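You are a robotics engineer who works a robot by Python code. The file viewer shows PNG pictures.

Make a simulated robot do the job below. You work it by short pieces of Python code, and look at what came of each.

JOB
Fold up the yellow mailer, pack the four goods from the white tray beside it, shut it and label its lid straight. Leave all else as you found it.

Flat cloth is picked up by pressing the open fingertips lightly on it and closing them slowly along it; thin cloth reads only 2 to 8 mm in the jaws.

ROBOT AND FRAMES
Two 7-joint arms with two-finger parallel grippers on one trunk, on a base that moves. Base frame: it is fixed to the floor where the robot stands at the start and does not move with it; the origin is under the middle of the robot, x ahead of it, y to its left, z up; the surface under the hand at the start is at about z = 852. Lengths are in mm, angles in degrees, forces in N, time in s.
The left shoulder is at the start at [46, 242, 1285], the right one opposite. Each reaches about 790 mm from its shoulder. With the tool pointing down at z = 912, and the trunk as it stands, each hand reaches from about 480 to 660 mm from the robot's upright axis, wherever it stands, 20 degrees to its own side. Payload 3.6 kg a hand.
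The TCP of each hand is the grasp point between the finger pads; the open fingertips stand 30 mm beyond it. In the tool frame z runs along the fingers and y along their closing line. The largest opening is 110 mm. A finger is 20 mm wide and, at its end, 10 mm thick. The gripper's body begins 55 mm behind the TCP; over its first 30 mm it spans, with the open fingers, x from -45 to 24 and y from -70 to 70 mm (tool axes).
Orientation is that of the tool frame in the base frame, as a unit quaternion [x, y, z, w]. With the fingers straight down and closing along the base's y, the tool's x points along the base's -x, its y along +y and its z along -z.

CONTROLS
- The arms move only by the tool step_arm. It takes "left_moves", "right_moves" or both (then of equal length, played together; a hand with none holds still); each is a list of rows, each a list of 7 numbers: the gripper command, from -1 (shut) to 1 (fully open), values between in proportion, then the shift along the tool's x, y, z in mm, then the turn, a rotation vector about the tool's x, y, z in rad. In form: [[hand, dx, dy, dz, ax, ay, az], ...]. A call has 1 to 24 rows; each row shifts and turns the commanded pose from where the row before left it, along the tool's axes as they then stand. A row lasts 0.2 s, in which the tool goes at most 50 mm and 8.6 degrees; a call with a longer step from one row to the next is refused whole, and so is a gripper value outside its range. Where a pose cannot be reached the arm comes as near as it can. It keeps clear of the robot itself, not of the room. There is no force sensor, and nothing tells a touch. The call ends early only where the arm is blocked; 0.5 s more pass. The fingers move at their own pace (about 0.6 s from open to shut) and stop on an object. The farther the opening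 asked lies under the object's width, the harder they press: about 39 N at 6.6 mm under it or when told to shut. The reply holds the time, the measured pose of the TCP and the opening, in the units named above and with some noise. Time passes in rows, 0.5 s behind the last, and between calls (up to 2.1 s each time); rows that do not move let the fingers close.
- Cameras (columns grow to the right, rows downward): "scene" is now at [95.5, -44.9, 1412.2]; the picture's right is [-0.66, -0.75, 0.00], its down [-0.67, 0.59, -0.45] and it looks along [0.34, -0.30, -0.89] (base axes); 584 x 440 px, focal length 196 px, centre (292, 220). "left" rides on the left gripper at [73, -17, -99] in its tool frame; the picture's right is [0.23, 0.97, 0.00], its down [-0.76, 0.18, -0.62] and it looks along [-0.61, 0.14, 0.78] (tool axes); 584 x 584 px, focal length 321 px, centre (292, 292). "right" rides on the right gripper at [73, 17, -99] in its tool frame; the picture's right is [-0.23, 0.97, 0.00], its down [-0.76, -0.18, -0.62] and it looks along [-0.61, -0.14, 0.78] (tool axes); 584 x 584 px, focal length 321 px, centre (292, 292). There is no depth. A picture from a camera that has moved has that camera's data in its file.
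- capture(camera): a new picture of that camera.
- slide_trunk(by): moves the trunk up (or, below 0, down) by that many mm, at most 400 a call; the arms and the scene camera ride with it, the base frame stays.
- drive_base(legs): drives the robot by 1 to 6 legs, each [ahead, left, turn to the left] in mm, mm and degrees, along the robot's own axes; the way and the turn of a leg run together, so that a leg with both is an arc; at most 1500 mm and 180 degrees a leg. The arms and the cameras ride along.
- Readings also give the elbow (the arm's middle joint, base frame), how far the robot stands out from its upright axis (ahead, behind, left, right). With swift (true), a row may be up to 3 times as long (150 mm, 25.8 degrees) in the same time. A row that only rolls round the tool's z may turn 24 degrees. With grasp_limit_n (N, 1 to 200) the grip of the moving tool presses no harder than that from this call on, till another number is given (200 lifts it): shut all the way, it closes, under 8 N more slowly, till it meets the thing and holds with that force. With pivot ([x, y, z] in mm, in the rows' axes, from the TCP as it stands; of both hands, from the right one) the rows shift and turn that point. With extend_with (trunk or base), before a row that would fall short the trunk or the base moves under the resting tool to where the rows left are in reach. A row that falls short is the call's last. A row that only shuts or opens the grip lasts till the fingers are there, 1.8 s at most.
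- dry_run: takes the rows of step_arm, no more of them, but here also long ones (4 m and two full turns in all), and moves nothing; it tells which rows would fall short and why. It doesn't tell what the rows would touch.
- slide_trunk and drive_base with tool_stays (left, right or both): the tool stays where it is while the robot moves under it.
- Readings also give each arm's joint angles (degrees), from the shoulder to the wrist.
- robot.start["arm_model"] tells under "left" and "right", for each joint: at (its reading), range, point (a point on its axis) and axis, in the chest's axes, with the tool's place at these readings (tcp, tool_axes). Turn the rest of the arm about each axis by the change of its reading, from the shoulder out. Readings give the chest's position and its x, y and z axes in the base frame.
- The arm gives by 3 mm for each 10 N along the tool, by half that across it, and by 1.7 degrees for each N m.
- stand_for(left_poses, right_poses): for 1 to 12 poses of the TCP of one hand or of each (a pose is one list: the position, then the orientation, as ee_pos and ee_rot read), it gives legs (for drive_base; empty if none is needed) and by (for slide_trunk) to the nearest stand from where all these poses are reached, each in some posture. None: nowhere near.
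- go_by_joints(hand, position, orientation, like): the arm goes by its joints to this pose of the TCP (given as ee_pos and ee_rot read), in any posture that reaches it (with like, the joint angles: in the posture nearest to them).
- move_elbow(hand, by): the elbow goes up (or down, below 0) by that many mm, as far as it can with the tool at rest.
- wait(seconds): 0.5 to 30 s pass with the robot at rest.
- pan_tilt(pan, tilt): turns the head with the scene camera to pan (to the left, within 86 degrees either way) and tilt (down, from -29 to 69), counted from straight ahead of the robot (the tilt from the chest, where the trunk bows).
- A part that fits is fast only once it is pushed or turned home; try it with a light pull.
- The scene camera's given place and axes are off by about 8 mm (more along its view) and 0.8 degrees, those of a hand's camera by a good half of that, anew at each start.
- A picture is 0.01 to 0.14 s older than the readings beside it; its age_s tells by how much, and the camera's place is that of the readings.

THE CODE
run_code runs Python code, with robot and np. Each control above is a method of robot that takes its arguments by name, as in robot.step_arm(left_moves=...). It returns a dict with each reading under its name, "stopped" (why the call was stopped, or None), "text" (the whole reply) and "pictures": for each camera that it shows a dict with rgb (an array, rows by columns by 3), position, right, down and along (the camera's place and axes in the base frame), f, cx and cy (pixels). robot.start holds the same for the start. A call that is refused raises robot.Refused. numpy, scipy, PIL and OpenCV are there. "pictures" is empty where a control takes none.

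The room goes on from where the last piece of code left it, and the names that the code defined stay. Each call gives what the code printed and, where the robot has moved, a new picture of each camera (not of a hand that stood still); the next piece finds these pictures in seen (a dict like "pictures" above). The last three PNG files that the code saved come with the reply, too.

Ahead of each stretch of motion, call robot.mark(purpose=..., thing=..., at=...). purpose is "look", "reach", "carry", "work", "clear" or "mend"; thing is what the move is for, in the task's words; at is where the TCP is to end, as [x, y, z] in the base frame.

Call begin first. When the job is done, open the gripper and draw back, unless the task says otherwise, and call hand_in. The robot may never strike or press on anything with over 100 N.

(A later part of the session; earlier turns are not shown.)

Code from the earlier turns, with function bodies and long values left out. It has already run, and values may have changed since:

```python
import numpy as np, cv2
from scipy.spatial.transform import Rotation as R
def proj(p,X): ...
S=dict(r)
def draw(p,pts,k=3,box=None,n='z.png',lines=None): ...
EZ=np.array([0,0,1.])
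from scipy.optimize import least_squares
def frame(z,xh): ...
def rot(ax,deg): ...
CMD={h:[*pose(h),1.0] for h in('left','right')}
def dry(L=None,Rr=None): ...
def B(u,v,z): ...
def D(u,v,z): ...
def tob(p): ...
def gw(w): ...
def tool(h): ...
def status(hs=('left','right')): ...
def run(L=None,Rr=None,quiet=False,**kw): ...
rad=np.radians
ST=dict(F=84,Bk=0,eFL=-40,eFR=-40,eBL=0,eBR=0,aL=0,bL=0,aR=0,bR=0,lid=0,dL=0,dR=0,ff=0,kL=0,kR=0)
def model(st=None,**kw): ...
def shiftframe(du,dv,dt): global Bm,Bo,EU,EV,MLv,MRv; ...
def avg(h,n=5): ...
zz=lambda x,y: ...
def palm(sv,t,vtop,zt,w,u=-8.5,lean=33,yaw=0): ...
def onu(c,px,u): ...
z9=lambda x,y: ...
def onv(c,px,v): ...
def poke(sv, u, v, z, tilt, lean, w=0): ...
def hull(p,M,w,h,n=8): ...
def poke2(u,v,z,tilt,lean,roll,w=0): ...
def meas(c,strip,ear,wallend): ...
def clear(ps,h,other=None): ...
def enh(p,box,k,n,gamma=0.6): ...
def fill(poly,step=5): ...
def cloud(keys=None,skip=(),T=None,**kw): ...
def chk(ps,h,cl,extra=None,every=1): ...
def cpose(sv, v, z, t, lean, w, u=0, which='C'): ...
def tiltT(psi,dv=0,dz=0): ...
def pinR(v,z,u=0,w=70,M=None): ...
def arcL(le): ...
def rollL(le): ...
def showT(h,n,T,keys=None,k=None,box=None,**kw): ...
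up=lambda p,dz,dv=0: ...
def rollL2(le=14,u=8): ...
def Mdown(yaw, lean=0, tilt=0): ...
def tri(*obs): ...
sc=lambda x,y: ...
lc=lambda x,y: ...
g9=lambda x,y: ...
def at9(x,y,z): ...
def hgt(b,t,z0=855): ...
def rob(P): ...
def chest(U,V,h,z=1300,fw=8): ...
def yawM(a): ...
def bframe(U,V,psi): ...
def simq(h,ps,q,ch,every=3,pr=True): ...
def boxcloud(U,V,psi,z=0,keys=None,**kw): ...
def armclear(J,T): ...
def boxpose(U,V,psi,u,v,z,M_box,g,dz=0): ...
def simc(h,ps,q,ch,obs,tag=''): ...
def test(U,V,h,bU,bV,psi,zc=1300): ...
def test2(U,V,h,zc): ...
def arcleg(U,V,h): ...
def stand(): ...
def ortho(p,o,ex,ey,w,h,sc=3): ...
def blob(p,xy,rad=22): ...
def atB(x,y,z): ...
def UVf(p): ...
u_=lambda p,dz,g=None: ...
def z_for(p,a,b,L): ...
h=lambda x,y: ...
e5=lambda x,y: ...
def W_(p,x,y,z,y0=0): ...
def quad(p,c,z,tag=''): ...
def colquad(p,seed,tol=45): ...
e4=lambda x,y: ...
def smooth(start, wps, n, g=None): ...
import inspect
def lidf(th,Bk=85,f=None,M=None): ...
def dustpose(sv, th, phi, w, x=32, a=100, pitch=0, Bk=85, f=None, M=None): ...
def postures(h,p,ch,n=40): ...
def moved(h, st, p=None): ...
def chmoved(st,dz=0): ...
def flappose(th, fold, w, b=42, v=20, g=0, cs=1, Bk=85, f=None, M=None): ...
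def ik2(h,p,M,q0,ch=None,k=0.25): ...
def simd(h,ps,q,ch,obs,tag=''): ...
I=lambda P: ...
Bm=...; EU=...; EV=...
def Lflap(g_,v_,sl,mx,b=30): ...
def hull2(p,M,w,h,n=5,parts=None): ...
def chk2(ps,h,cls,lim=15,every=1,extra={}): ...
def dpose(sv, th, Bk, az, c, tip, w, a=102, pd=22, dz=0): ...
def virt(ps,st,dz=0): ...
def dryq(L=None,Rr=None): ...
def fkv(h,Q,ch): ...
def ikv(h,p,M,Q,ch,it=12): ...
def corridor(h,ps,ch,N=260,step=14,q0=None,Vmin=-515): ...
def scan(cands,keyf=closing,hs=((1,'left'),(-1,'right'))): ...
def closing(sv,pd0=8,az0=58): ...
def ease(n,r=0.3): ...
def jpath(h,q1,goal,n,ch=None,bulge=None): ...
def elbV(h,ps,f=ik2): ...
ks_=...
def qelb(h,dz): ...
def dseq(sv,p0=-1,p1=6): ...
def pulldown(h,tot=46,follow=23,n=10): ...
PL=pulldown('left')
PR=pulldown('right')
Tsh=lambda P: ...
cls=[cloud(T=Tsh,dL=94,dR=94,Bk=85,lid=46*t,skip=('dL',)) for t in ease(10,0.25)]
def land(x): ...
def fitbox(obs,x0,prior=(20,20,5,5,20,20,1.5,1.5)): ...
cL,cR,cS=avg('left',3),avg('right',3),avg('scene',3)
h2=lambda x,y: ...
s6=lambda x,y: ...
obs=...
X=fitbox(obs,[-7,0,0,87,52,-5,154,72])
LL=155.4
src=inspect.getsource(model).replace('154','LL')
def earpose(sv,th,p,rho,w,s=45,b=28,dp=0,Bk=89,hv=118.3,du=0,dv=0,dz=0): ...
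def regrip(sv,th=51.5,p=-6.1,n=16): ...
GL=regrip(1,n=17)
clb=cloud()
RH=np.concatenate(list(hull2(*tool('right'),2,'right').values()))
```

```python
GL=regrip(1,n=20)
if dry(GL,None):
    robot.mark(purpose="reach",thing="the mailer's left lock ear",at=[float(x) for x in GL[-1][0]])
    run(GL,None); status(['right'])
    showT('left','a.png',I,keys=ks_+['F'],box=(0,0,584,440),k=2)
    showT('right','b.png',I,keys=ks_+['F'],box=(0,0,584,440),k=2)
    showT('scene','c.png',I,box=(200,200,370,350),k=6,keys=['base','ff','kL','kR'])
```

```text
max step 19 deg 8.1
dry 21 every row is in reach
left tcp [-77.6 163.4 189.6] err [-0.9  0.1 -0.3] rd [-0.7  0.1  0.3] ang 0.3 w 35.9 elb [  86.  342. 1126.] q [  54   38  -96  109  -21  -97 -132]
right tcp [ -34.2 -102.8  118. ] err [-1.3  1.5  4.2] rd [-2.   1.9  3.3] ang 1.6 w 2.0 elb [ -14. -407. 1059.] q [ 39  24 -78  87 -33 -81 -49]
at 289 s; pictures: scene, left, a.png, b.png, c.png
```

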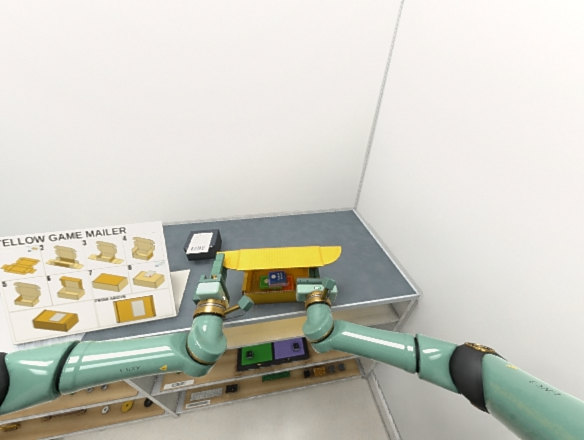

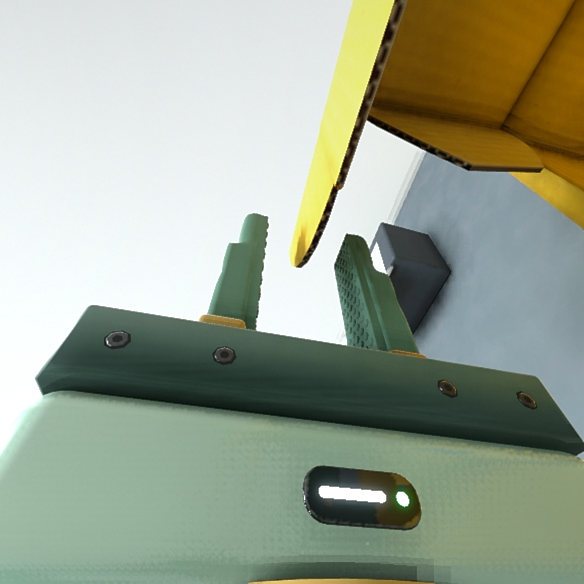

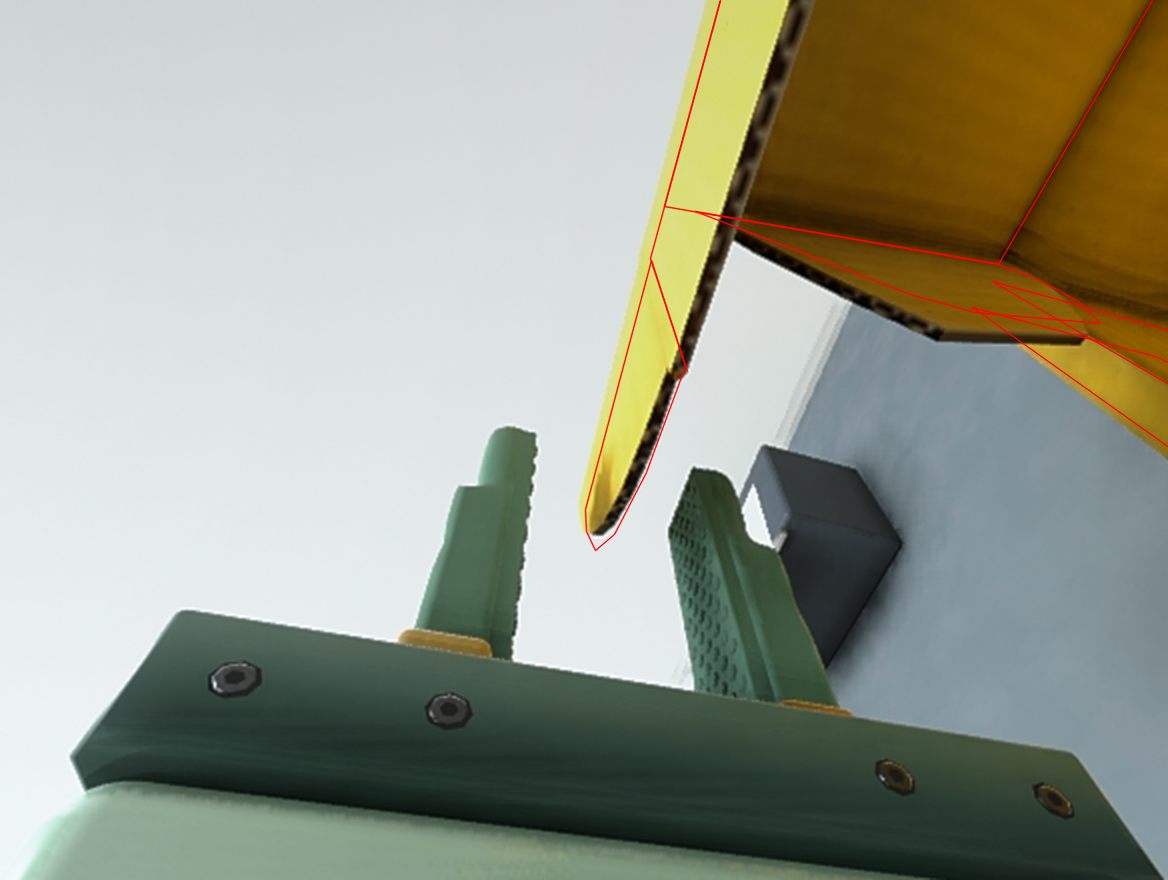

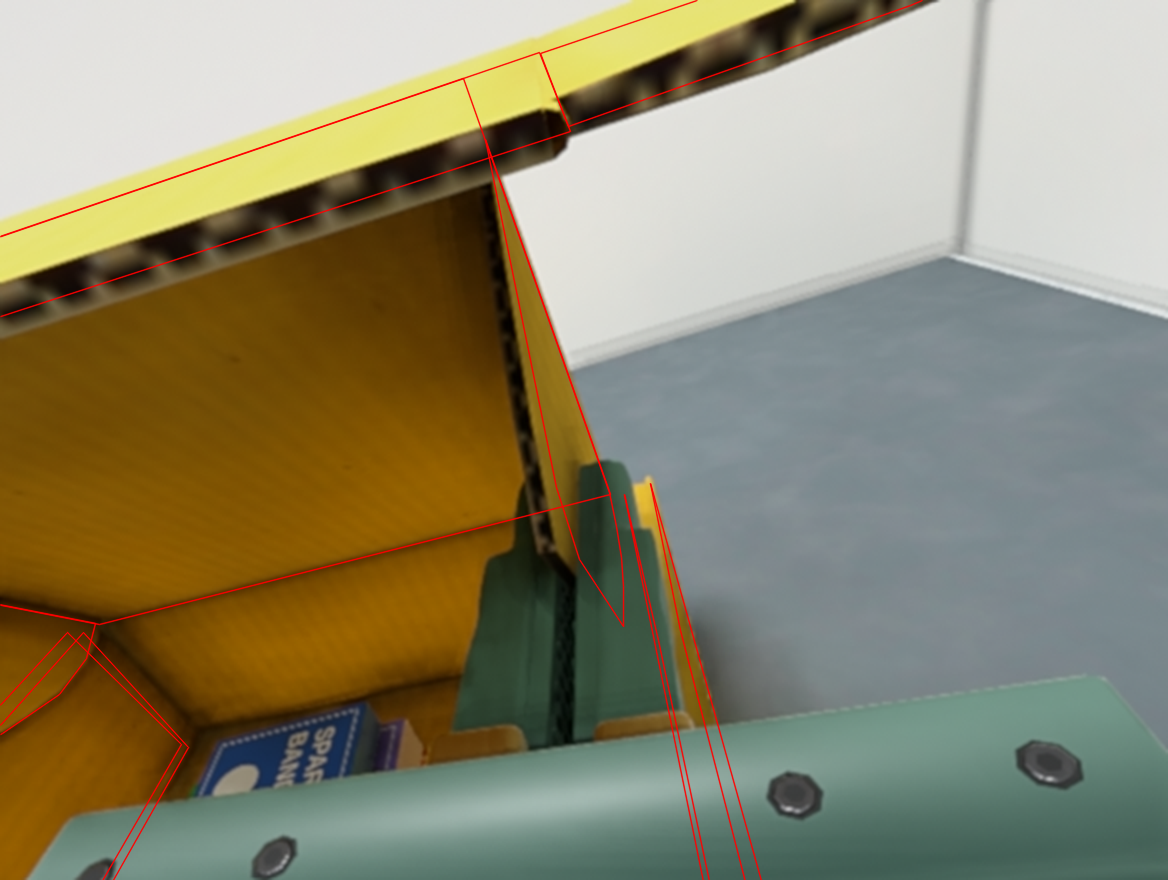

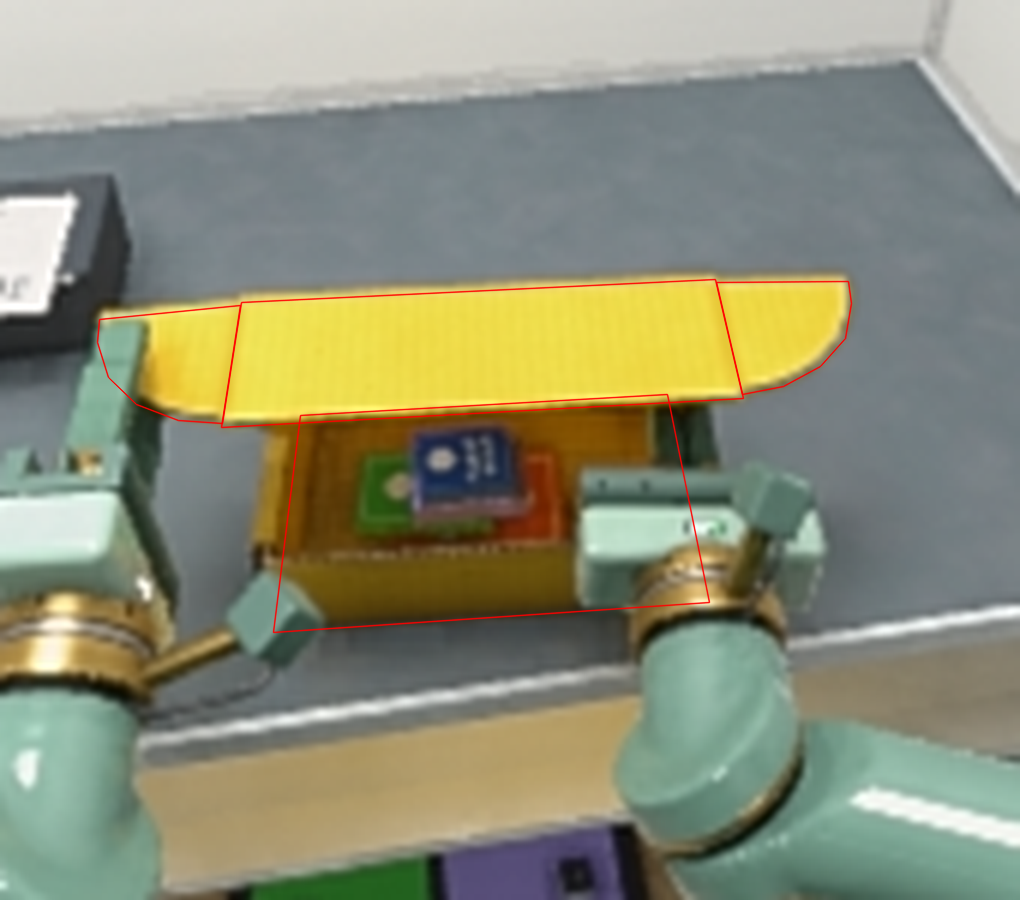

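```python
cL=avg('left',6)
enh(cL,(440,90,584,250),7,'a.png',0.7)
for dl in(80,85,90):
    m=model(dL=dl); print(dl,[(proj(cL,m['dL'][i])*2).round() for i in(3,4,5)])
m=model(dL=83); draw(cL,[],k=7,box=(440,90,584,250),n='b.png',lines=[m['dL'],m['iL'],m['oL']])
cR=avg('right',6); enh(cR,(0,270,130,420),7,'c.png',0.6)
```

```text
80 [array([1056.,  333.]), array([1062.,  370.]), array([934., 372.])]
85 [array([1067.,  320.]), array([1080.,  350.]), array([953., 346.])]
90 [array([1078.,  306.]), array([1097.,  328.]), array([971., 318.])]
at 289 s; pictures: a.png, b.png, c.png
```

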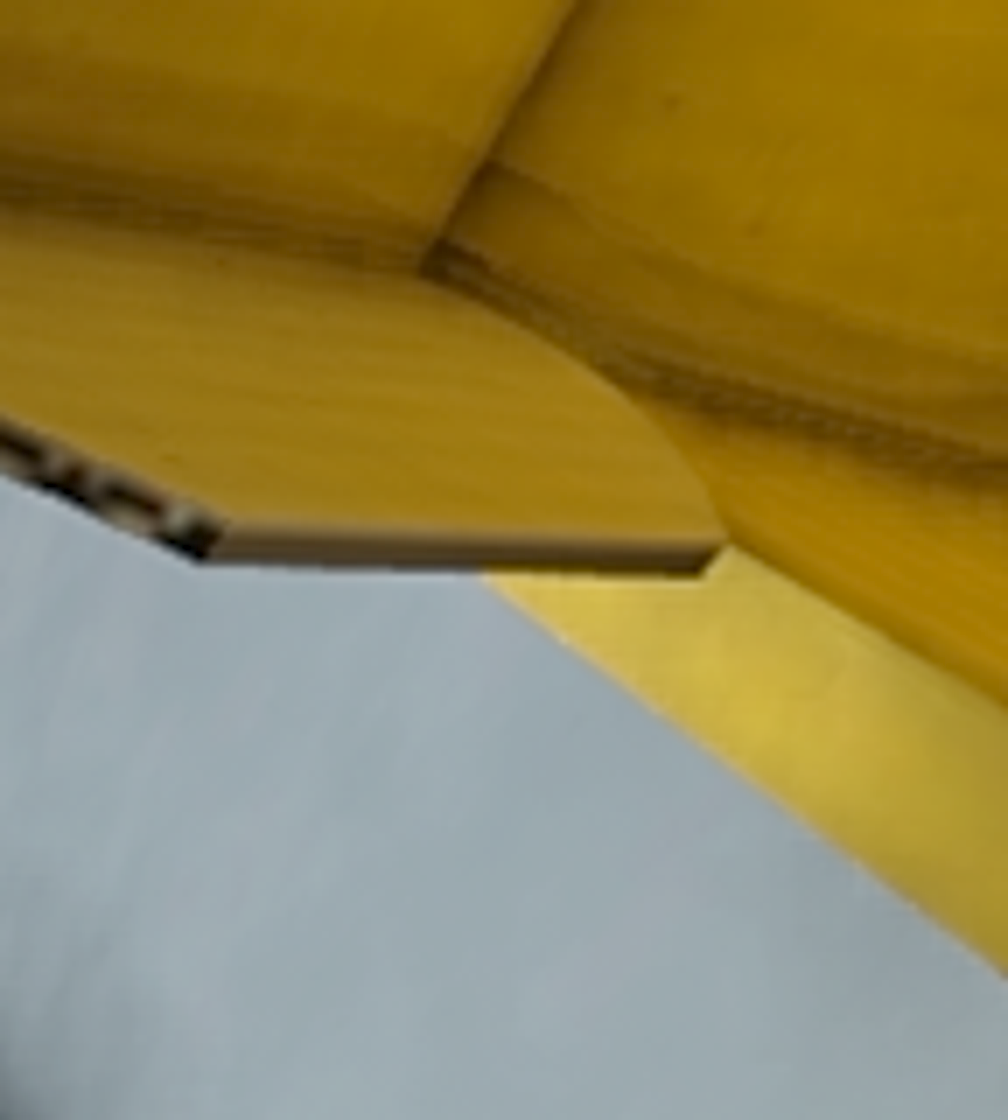

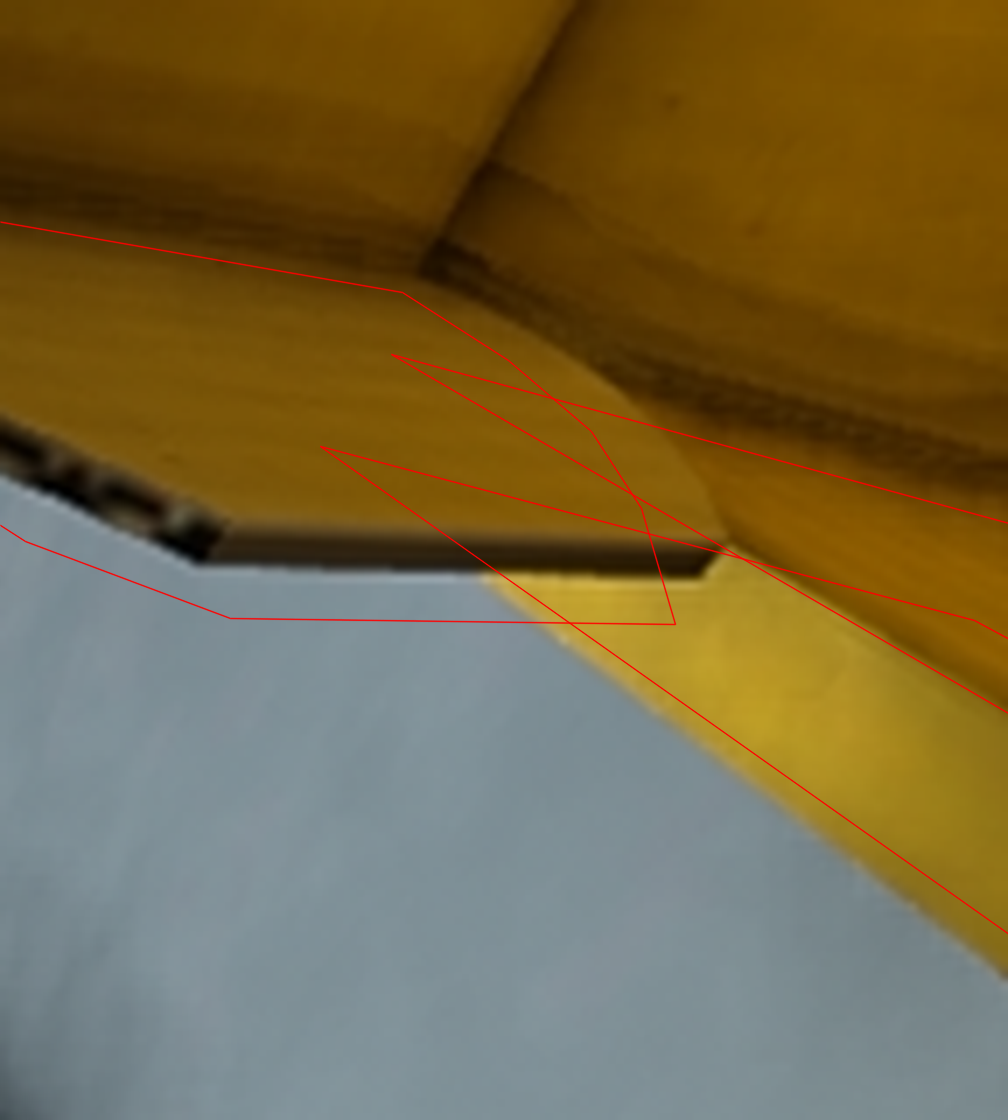

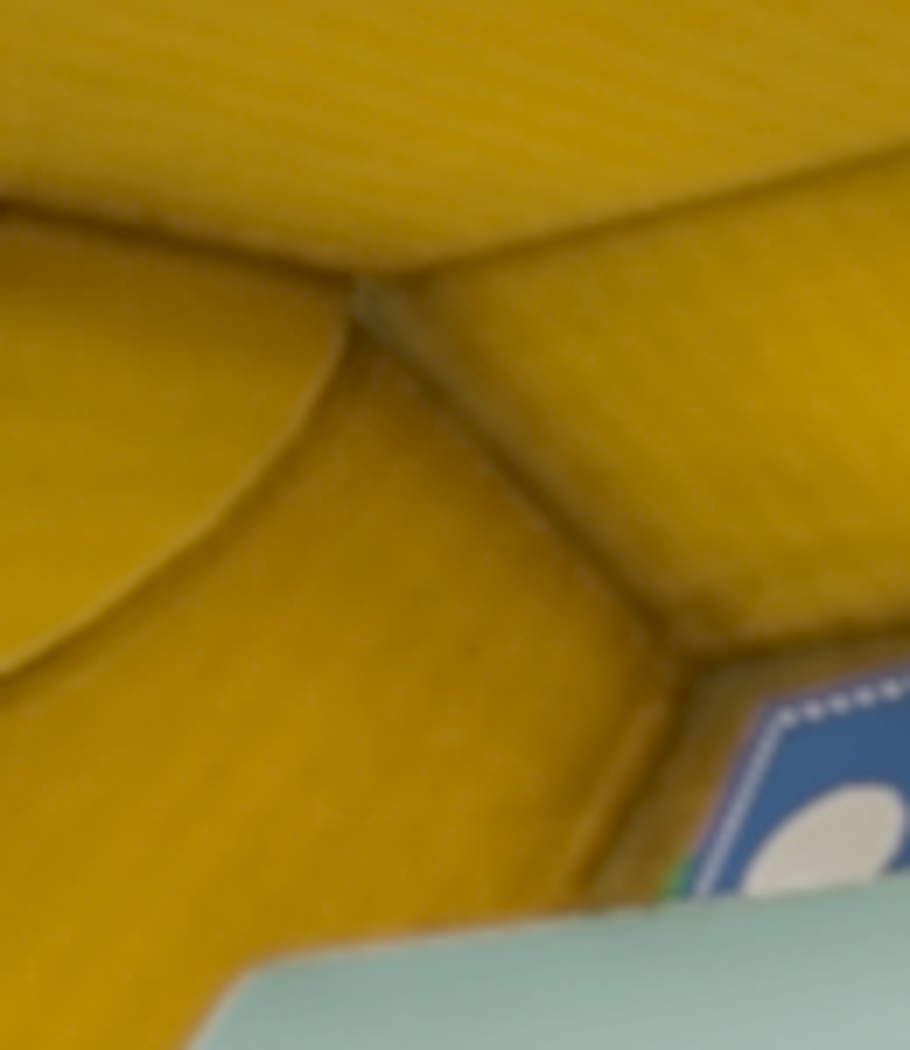

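```python
ST['dL']=87
E=CMD['left']; run([(E[0]+0.5*EZ,E[1],-1)],None,quiet=True); 
if S['left_grip_width']>5: print('still closing',S['left_grip_width'])
GR=regrip(-1,n=20); clb=cloud(); LH=np.concatenate(list(hull2(*tool('left'),2,'left').values()))
chk2(GR,'right',clb,lim=12,extra={'L':LH},every=2); elbV('right',GR); print(S['left_grip_width'])
if 0.5<S['left_grip_width']<5 and dry(None,GR):
    robot.mark(purpose="reach",thing="the mailer's right lock ear",at=[float(x) for x in GR[-1][0]])
    run(None,GR); status(['left'])
    showT('left','a.png',I,keys=ks_+['F'],box=(0,0,584,440),k=2)
    showT('right','b.png',I,keys=ks_+['F'],box=(0,0,584,440),k=2)
    showT('scene','c.png',I,box=(200,200,370,350),k=6,keys=['base','ff','kL','kR'])
```

```text
max step 19 deg 8.1
0 [ -33 -104  114] w 16 tbl 69 {'f+:dR': 6, 'f-:dR': 8, 'bar:F': 9, 'bar:eFR': 11}
2 [ -41 -104  115] w 16 tbl 69 {'f+:dR': 6, 'f-:dR': 9}
4 [ -66 -104  117] w 16 tbl 94 {'f+:dR': 8, 'f-:dR': 8}
6 [-101 -110  124] w 18 tbl 108 {}
8 [-121 -123  136] w 23 tbl 113 {}
10 [-124 -138  150] w 27 tbl 128 {}
12 [-126 -156  165] w 31 tbl 140 {}
14 [-127 -170  179] w 34 tbl 153 {}
16 [-108 -171  186] w 36 tbl 150 {}
18 [ -85 -166  189] w 36 tbl 150 {}
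20 [ -77 -163  190] w 36 tbl 150 {}
elbow V [-407, -407, -409, -412, -416, -423, -431, -440, -449, -458, -468, -477, -488, -497, -504, -507, -506, -502, -499, -497, -496] 
worst   [-414, -414, -417, -420, -424, -430, -437, -445, -453, -461, -470, -479, -489, -498, -504, -507, -506, -502, -499, -497, -496] [  54.   42.  -97.  110.  -22.  -96. -131.]
2.1
dry 21 every row is in reach
right tcp [ -77.2 -161.9  188.8] err [-0.5  1.4 -1.1] rd [-1.3  1.9  0.4] ang 0.1 w 35.6 elb [  -3. -496. 1137.] q [  56   42  -99  110  -20  -98 -129]
left tcp [-77.  163.4 190.2] err [-0.3  0.1 -0.3] rd [ 0.6  0.1 -0.3] ang 0.5 w 2.1 elb [  86.  342. 1126.] q [  54   38  -96  109  -21  -97 -132]
at 295 s; pictures: scene, right, left, a.png, b.png, c.png
```

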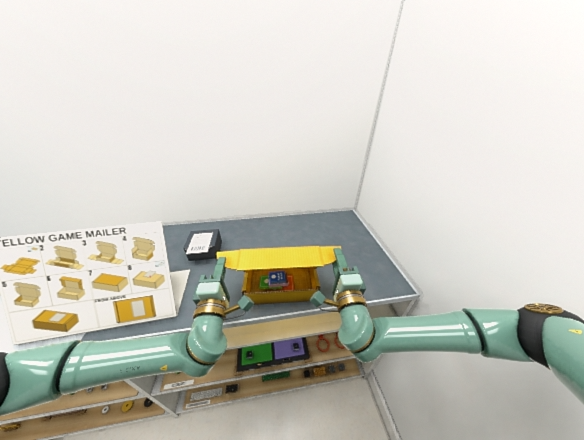

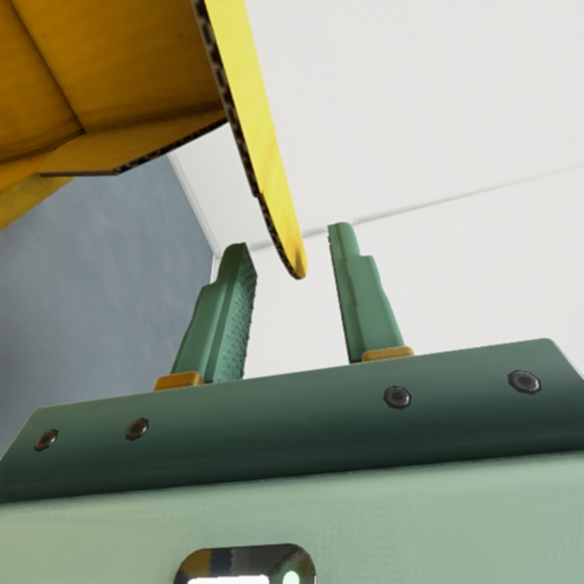

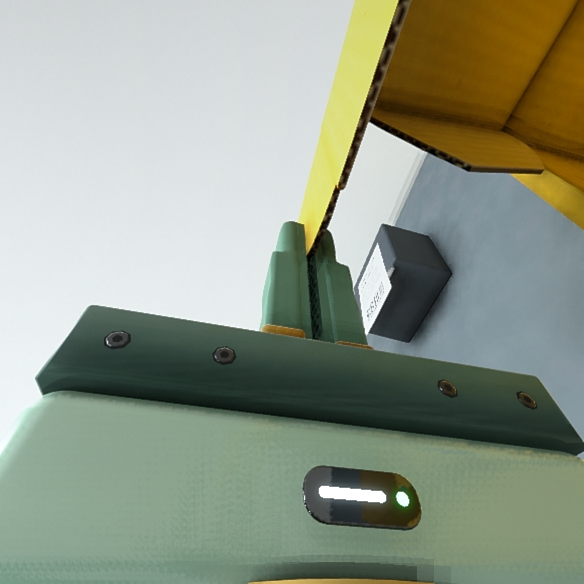

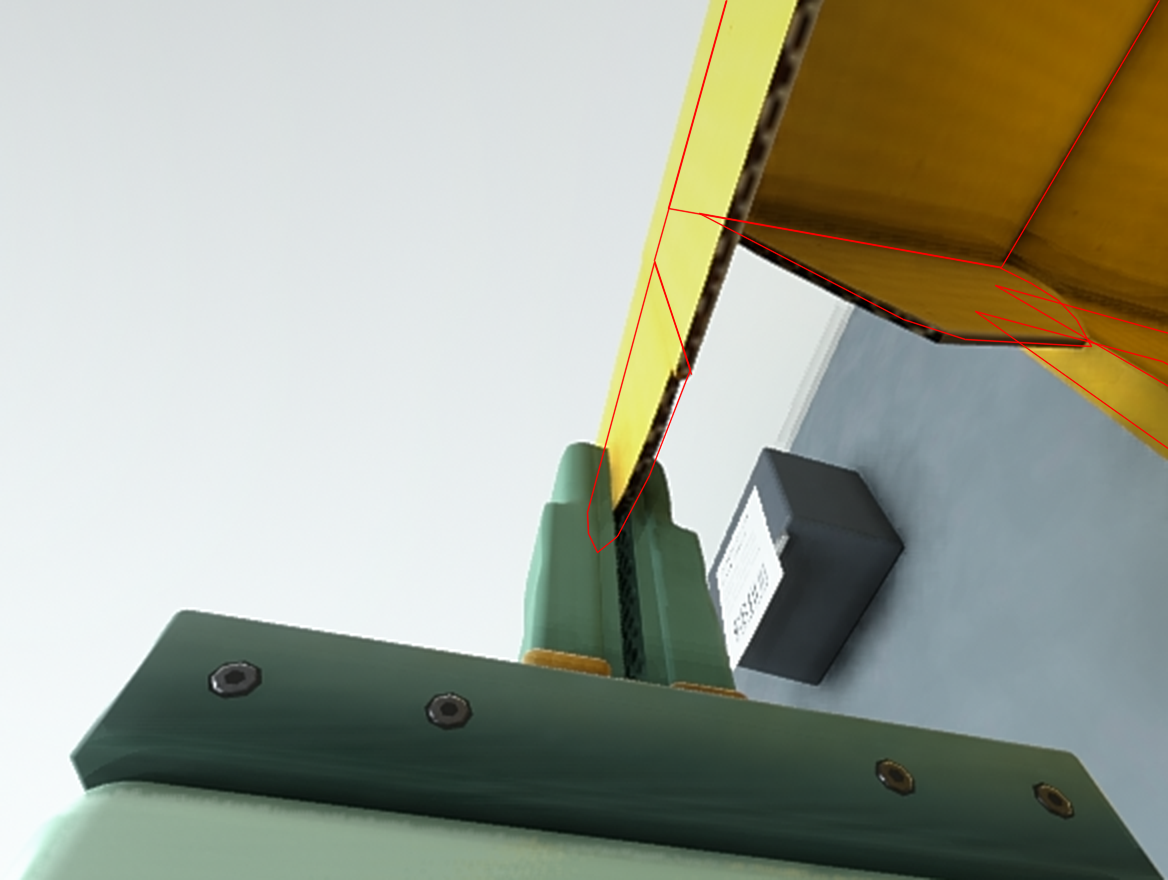

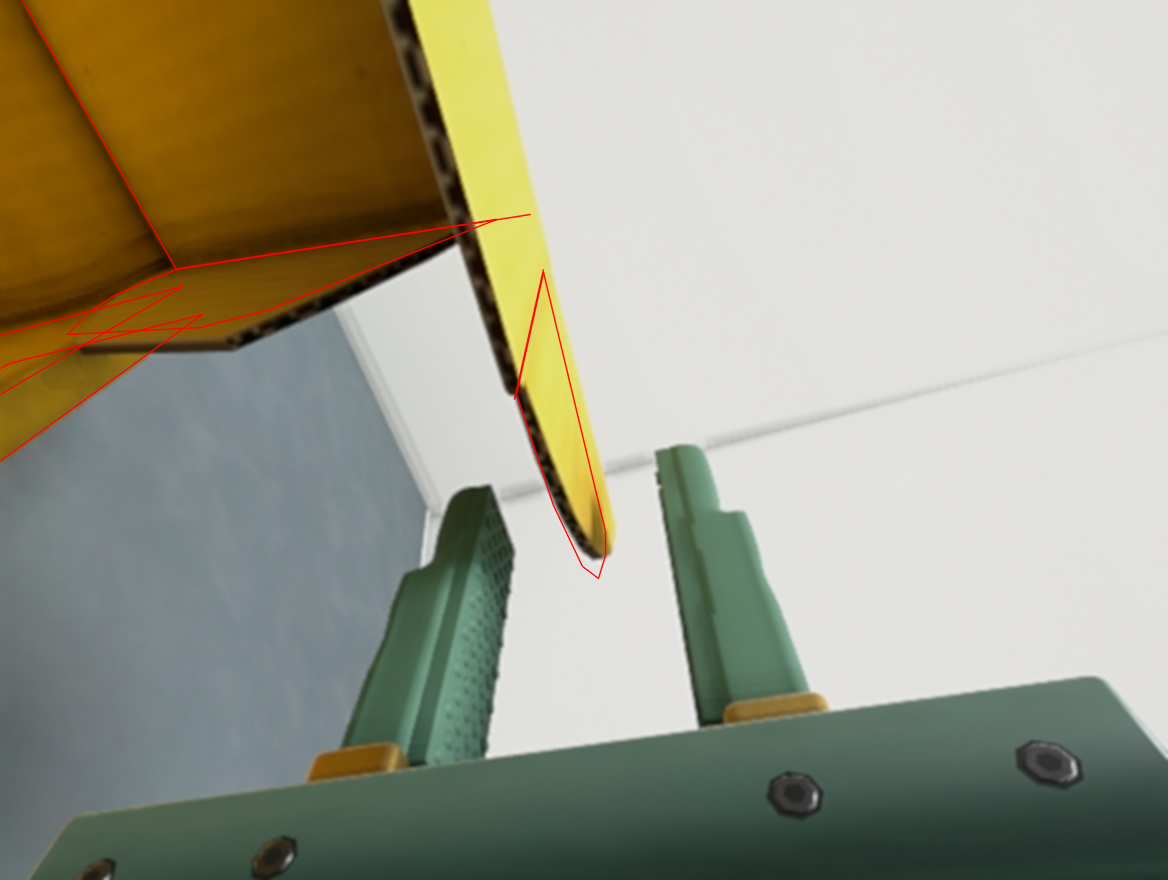

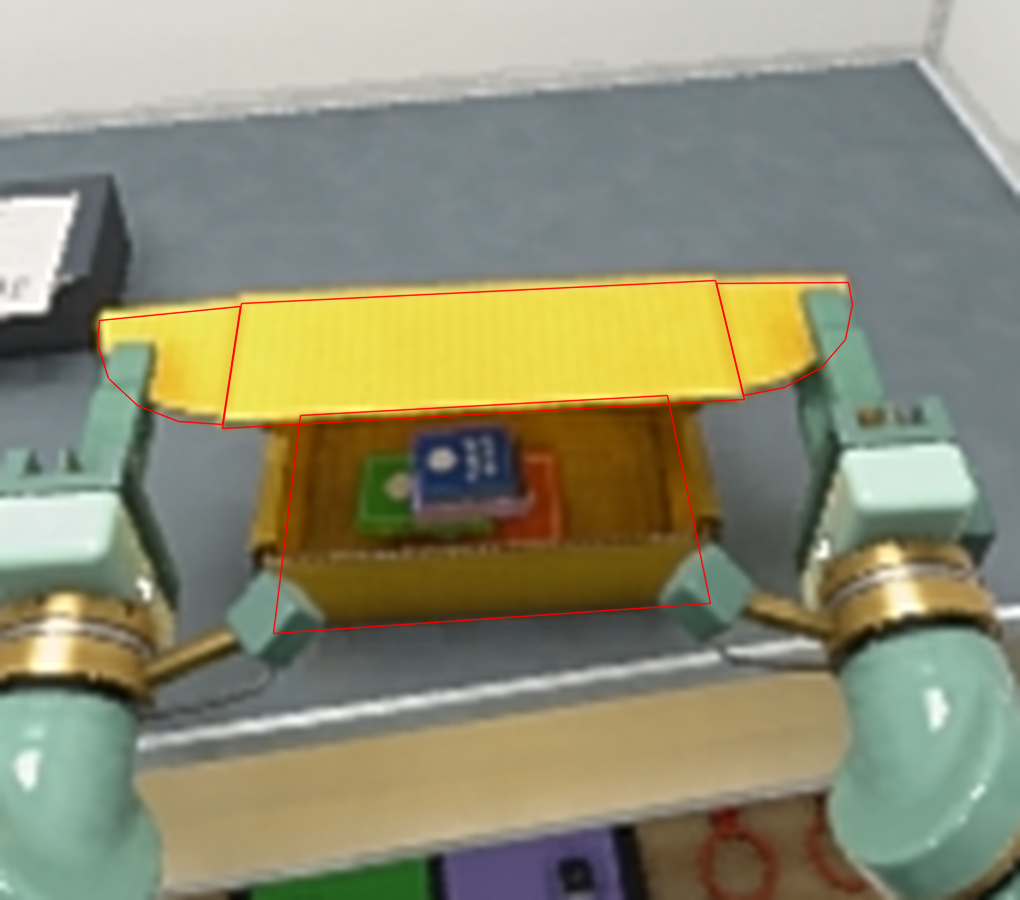

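```python
ST['dR']=87
E=CMD['right']; run(None,[(E[0]+1.0*EZ,E[1],-1)],quiet=True); print(S['right_grip_width'])
def roll(sv,n=14):
    dz0=0.5 if sv>0 else 1.0
    return [earpose(sv,51.5-1.5*t,-6.1+4*t,89*t,0,dz=dz0*(1-t),dv=(0 if sv>0 else -0.5*t)) for t in ease(n,0.2)]
OL,OR=roll(1),roll(-1)
print(max(np.degrees(R.from_matrix(a[1].T@b[1]).magnitude()) for a,b in zip(OL,OL[1:])))
if 0.5<S['right_grip_width']<5 and dry(OL,OR):
    robot.mark(purpose="work",thing="the mailer's lock ears",at=[float(x) for x in OL[-1][0]])
    run(OL,OR)
    ST.update(lid=41,ff=52.1,kL=89,kR=89)
    showT('left','a.png',I,keys=ks_+['F'],box=(0,0,584,440),k=2)
    showT('right','b.png',I,keys=ks_+['F'],box=(0,0,584,440),k=2)
    showT('scene','c.png',I,box=(200,200,370,350),k=6,keys=['base','ff','kL','kR'])
```

```text
1.8
7.954487313873742
dry 14 every row is in reach
left tcp [-79.2 118.2 146.1] err [-0.7 -0.8 -0.4] rd [-0.  -0.1  0.4] ang 0.2 w 2.1 elb [  42.  301. 1054.] q [ 36  29 -78 101 -33 -83 -58]
right tcp [ -78.9 -118.8  147.1] err [-0.4  0.8  0.6] rd [-1.2  1.4  0.7] ang 0.8 w 1.8 elb [ -36. -452. 1064.] q [ 38  33 -80 102 -32 -85 -54]
at 299 s; pictures: scene, right, left, a.png, b.png, c.png
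```

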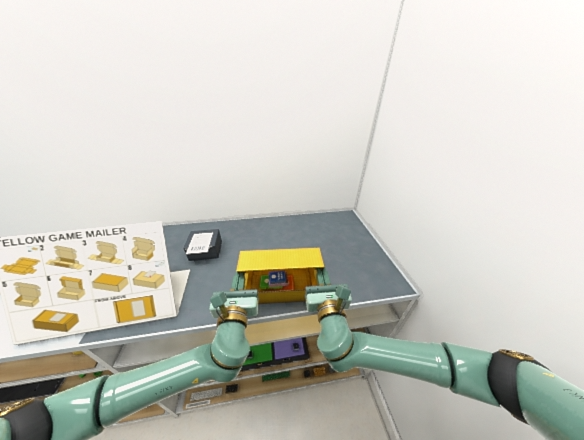

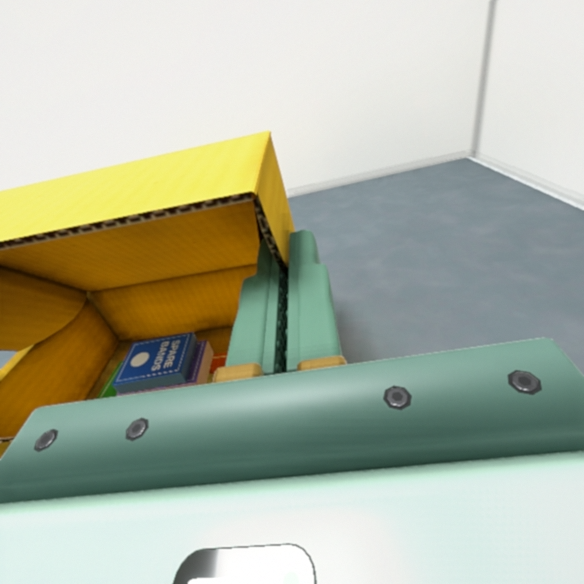

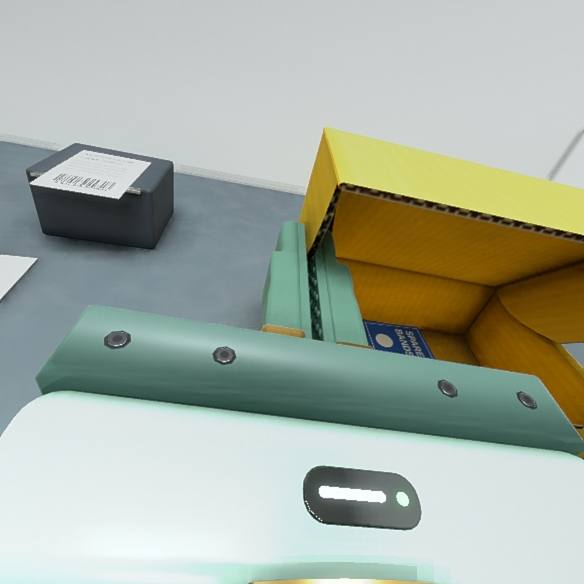

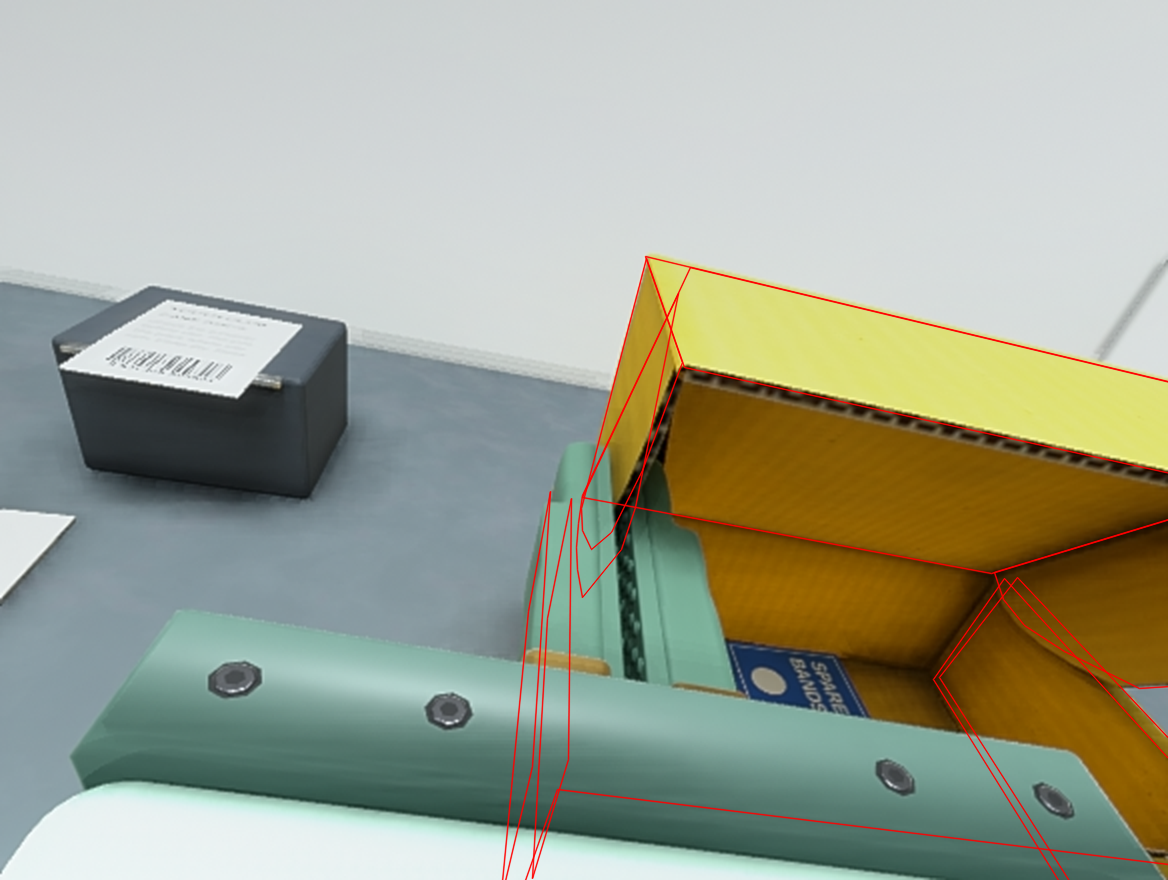

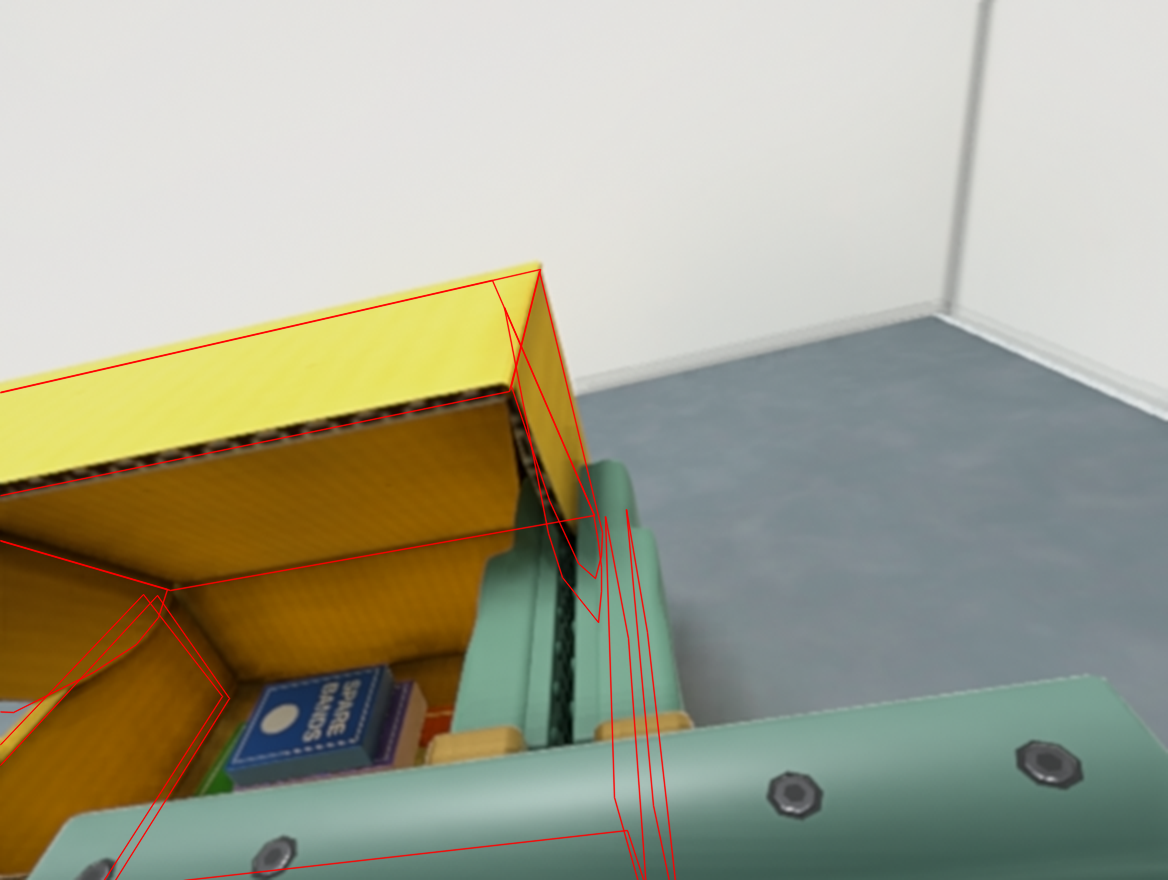

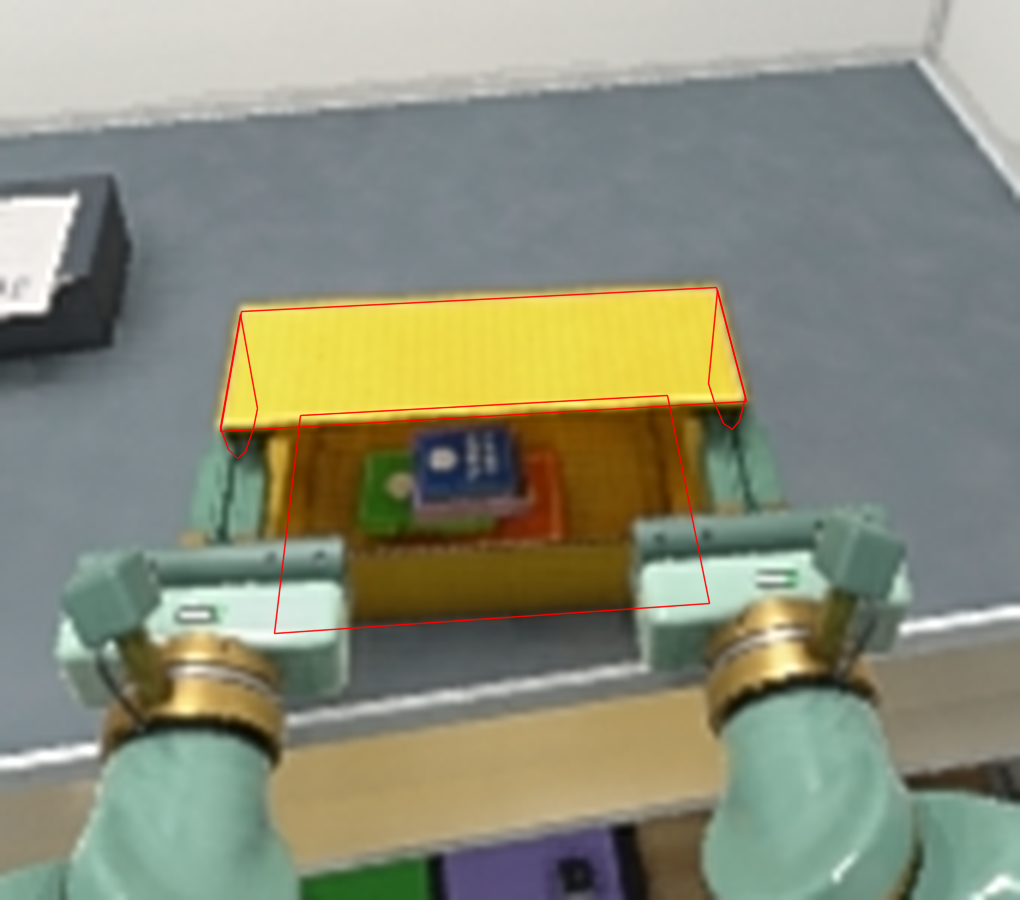

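```python
def lower(sv,n=11):
    out=[]
    for t in ease(n,0.25):
        th=50-47*t; p=np.interp(th,[3,12,27,38,50],[14,16,17,11,-2.1])
        out.append(earpose(sv,th,p,89,0,dv=(0 if sv>0 else -0.5),du=-1.0*t))
    return out
NL,NR=lower(1),lower(-1)
ths=50-47*ease(11,0.25)
chk2(NL,'left',[cloud(lid=91-t,skip=('ff','kL','kR','lid')) for t in ths],lim=25)
if dry(NL,NR):
    robot.mark(purpose="work",thing="the mailer's lid",at=[float(x) for x in NL[-1][0]])
    run(NL,NR)
    ST.update(lid=88,ff=-11)
    ke=['lid','ff','kL','kR','oL','oR','F']
    showT('left','a.png',I,keys=ke,box=(150,100,450,400),k=4)
    showT('right','b.png',I,keys=ke,box=(134,100,434,400),k=4)
    showT('scene','c.png',I,box=(200,200,370,350),k=6,keys=['base','ff','lid'])
```

```text
0 [-82 119 146] w 0 tbl 121 {'f+:dL': 1, 'f-:dL': 9}
1 [-91 119 143] w 0 tbl 132 {'f+:dL': 4, 'f-:dL': 9}
2 [-104  119  139] w 0 tbl 125 {'f+:dL': 13, 'f-:dL': 16}
3 [-116  119  132] w 0 tbl 116 {'f+:dL': 24}
4 [-126  119  123] w 0 tbl 105 {}
5 [-134  119  110] w 0 tbl 92 {}
6 [-139  119   95] w 0 tbl 77 {}
7 [-143  119   80] w 0 tbl 62 {}
8 [-145  119   65] w 0 tbl 48 {}
9 [-146  119   56] w 0 tbl 39 {}
10 [-146  119   53] w 0 tbl 36 {}
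dry 11 every row is in reach
left tcp [-145.2  119.7   52.6] err [ 0.5  0.6 -0.4] rd [-0.4 -0.7 -0.1] ang 0.4 w 2.1 elb [  -0.  310. 1034.] q [ 27  29 -79 102 -26 -84 -59]
right tcp [-146.7 -118.8   52.5] err [-1.   0.8 -0.5] rd [-1.6  1.2 -0.8] ang 0.3 w 1.8 elb [ -72. -450. 1045.] q [ 29  33 -82 104 -25 -86 -55]
at 301 s; pictures: scene, right, left, a.png, b.png, c.png
```

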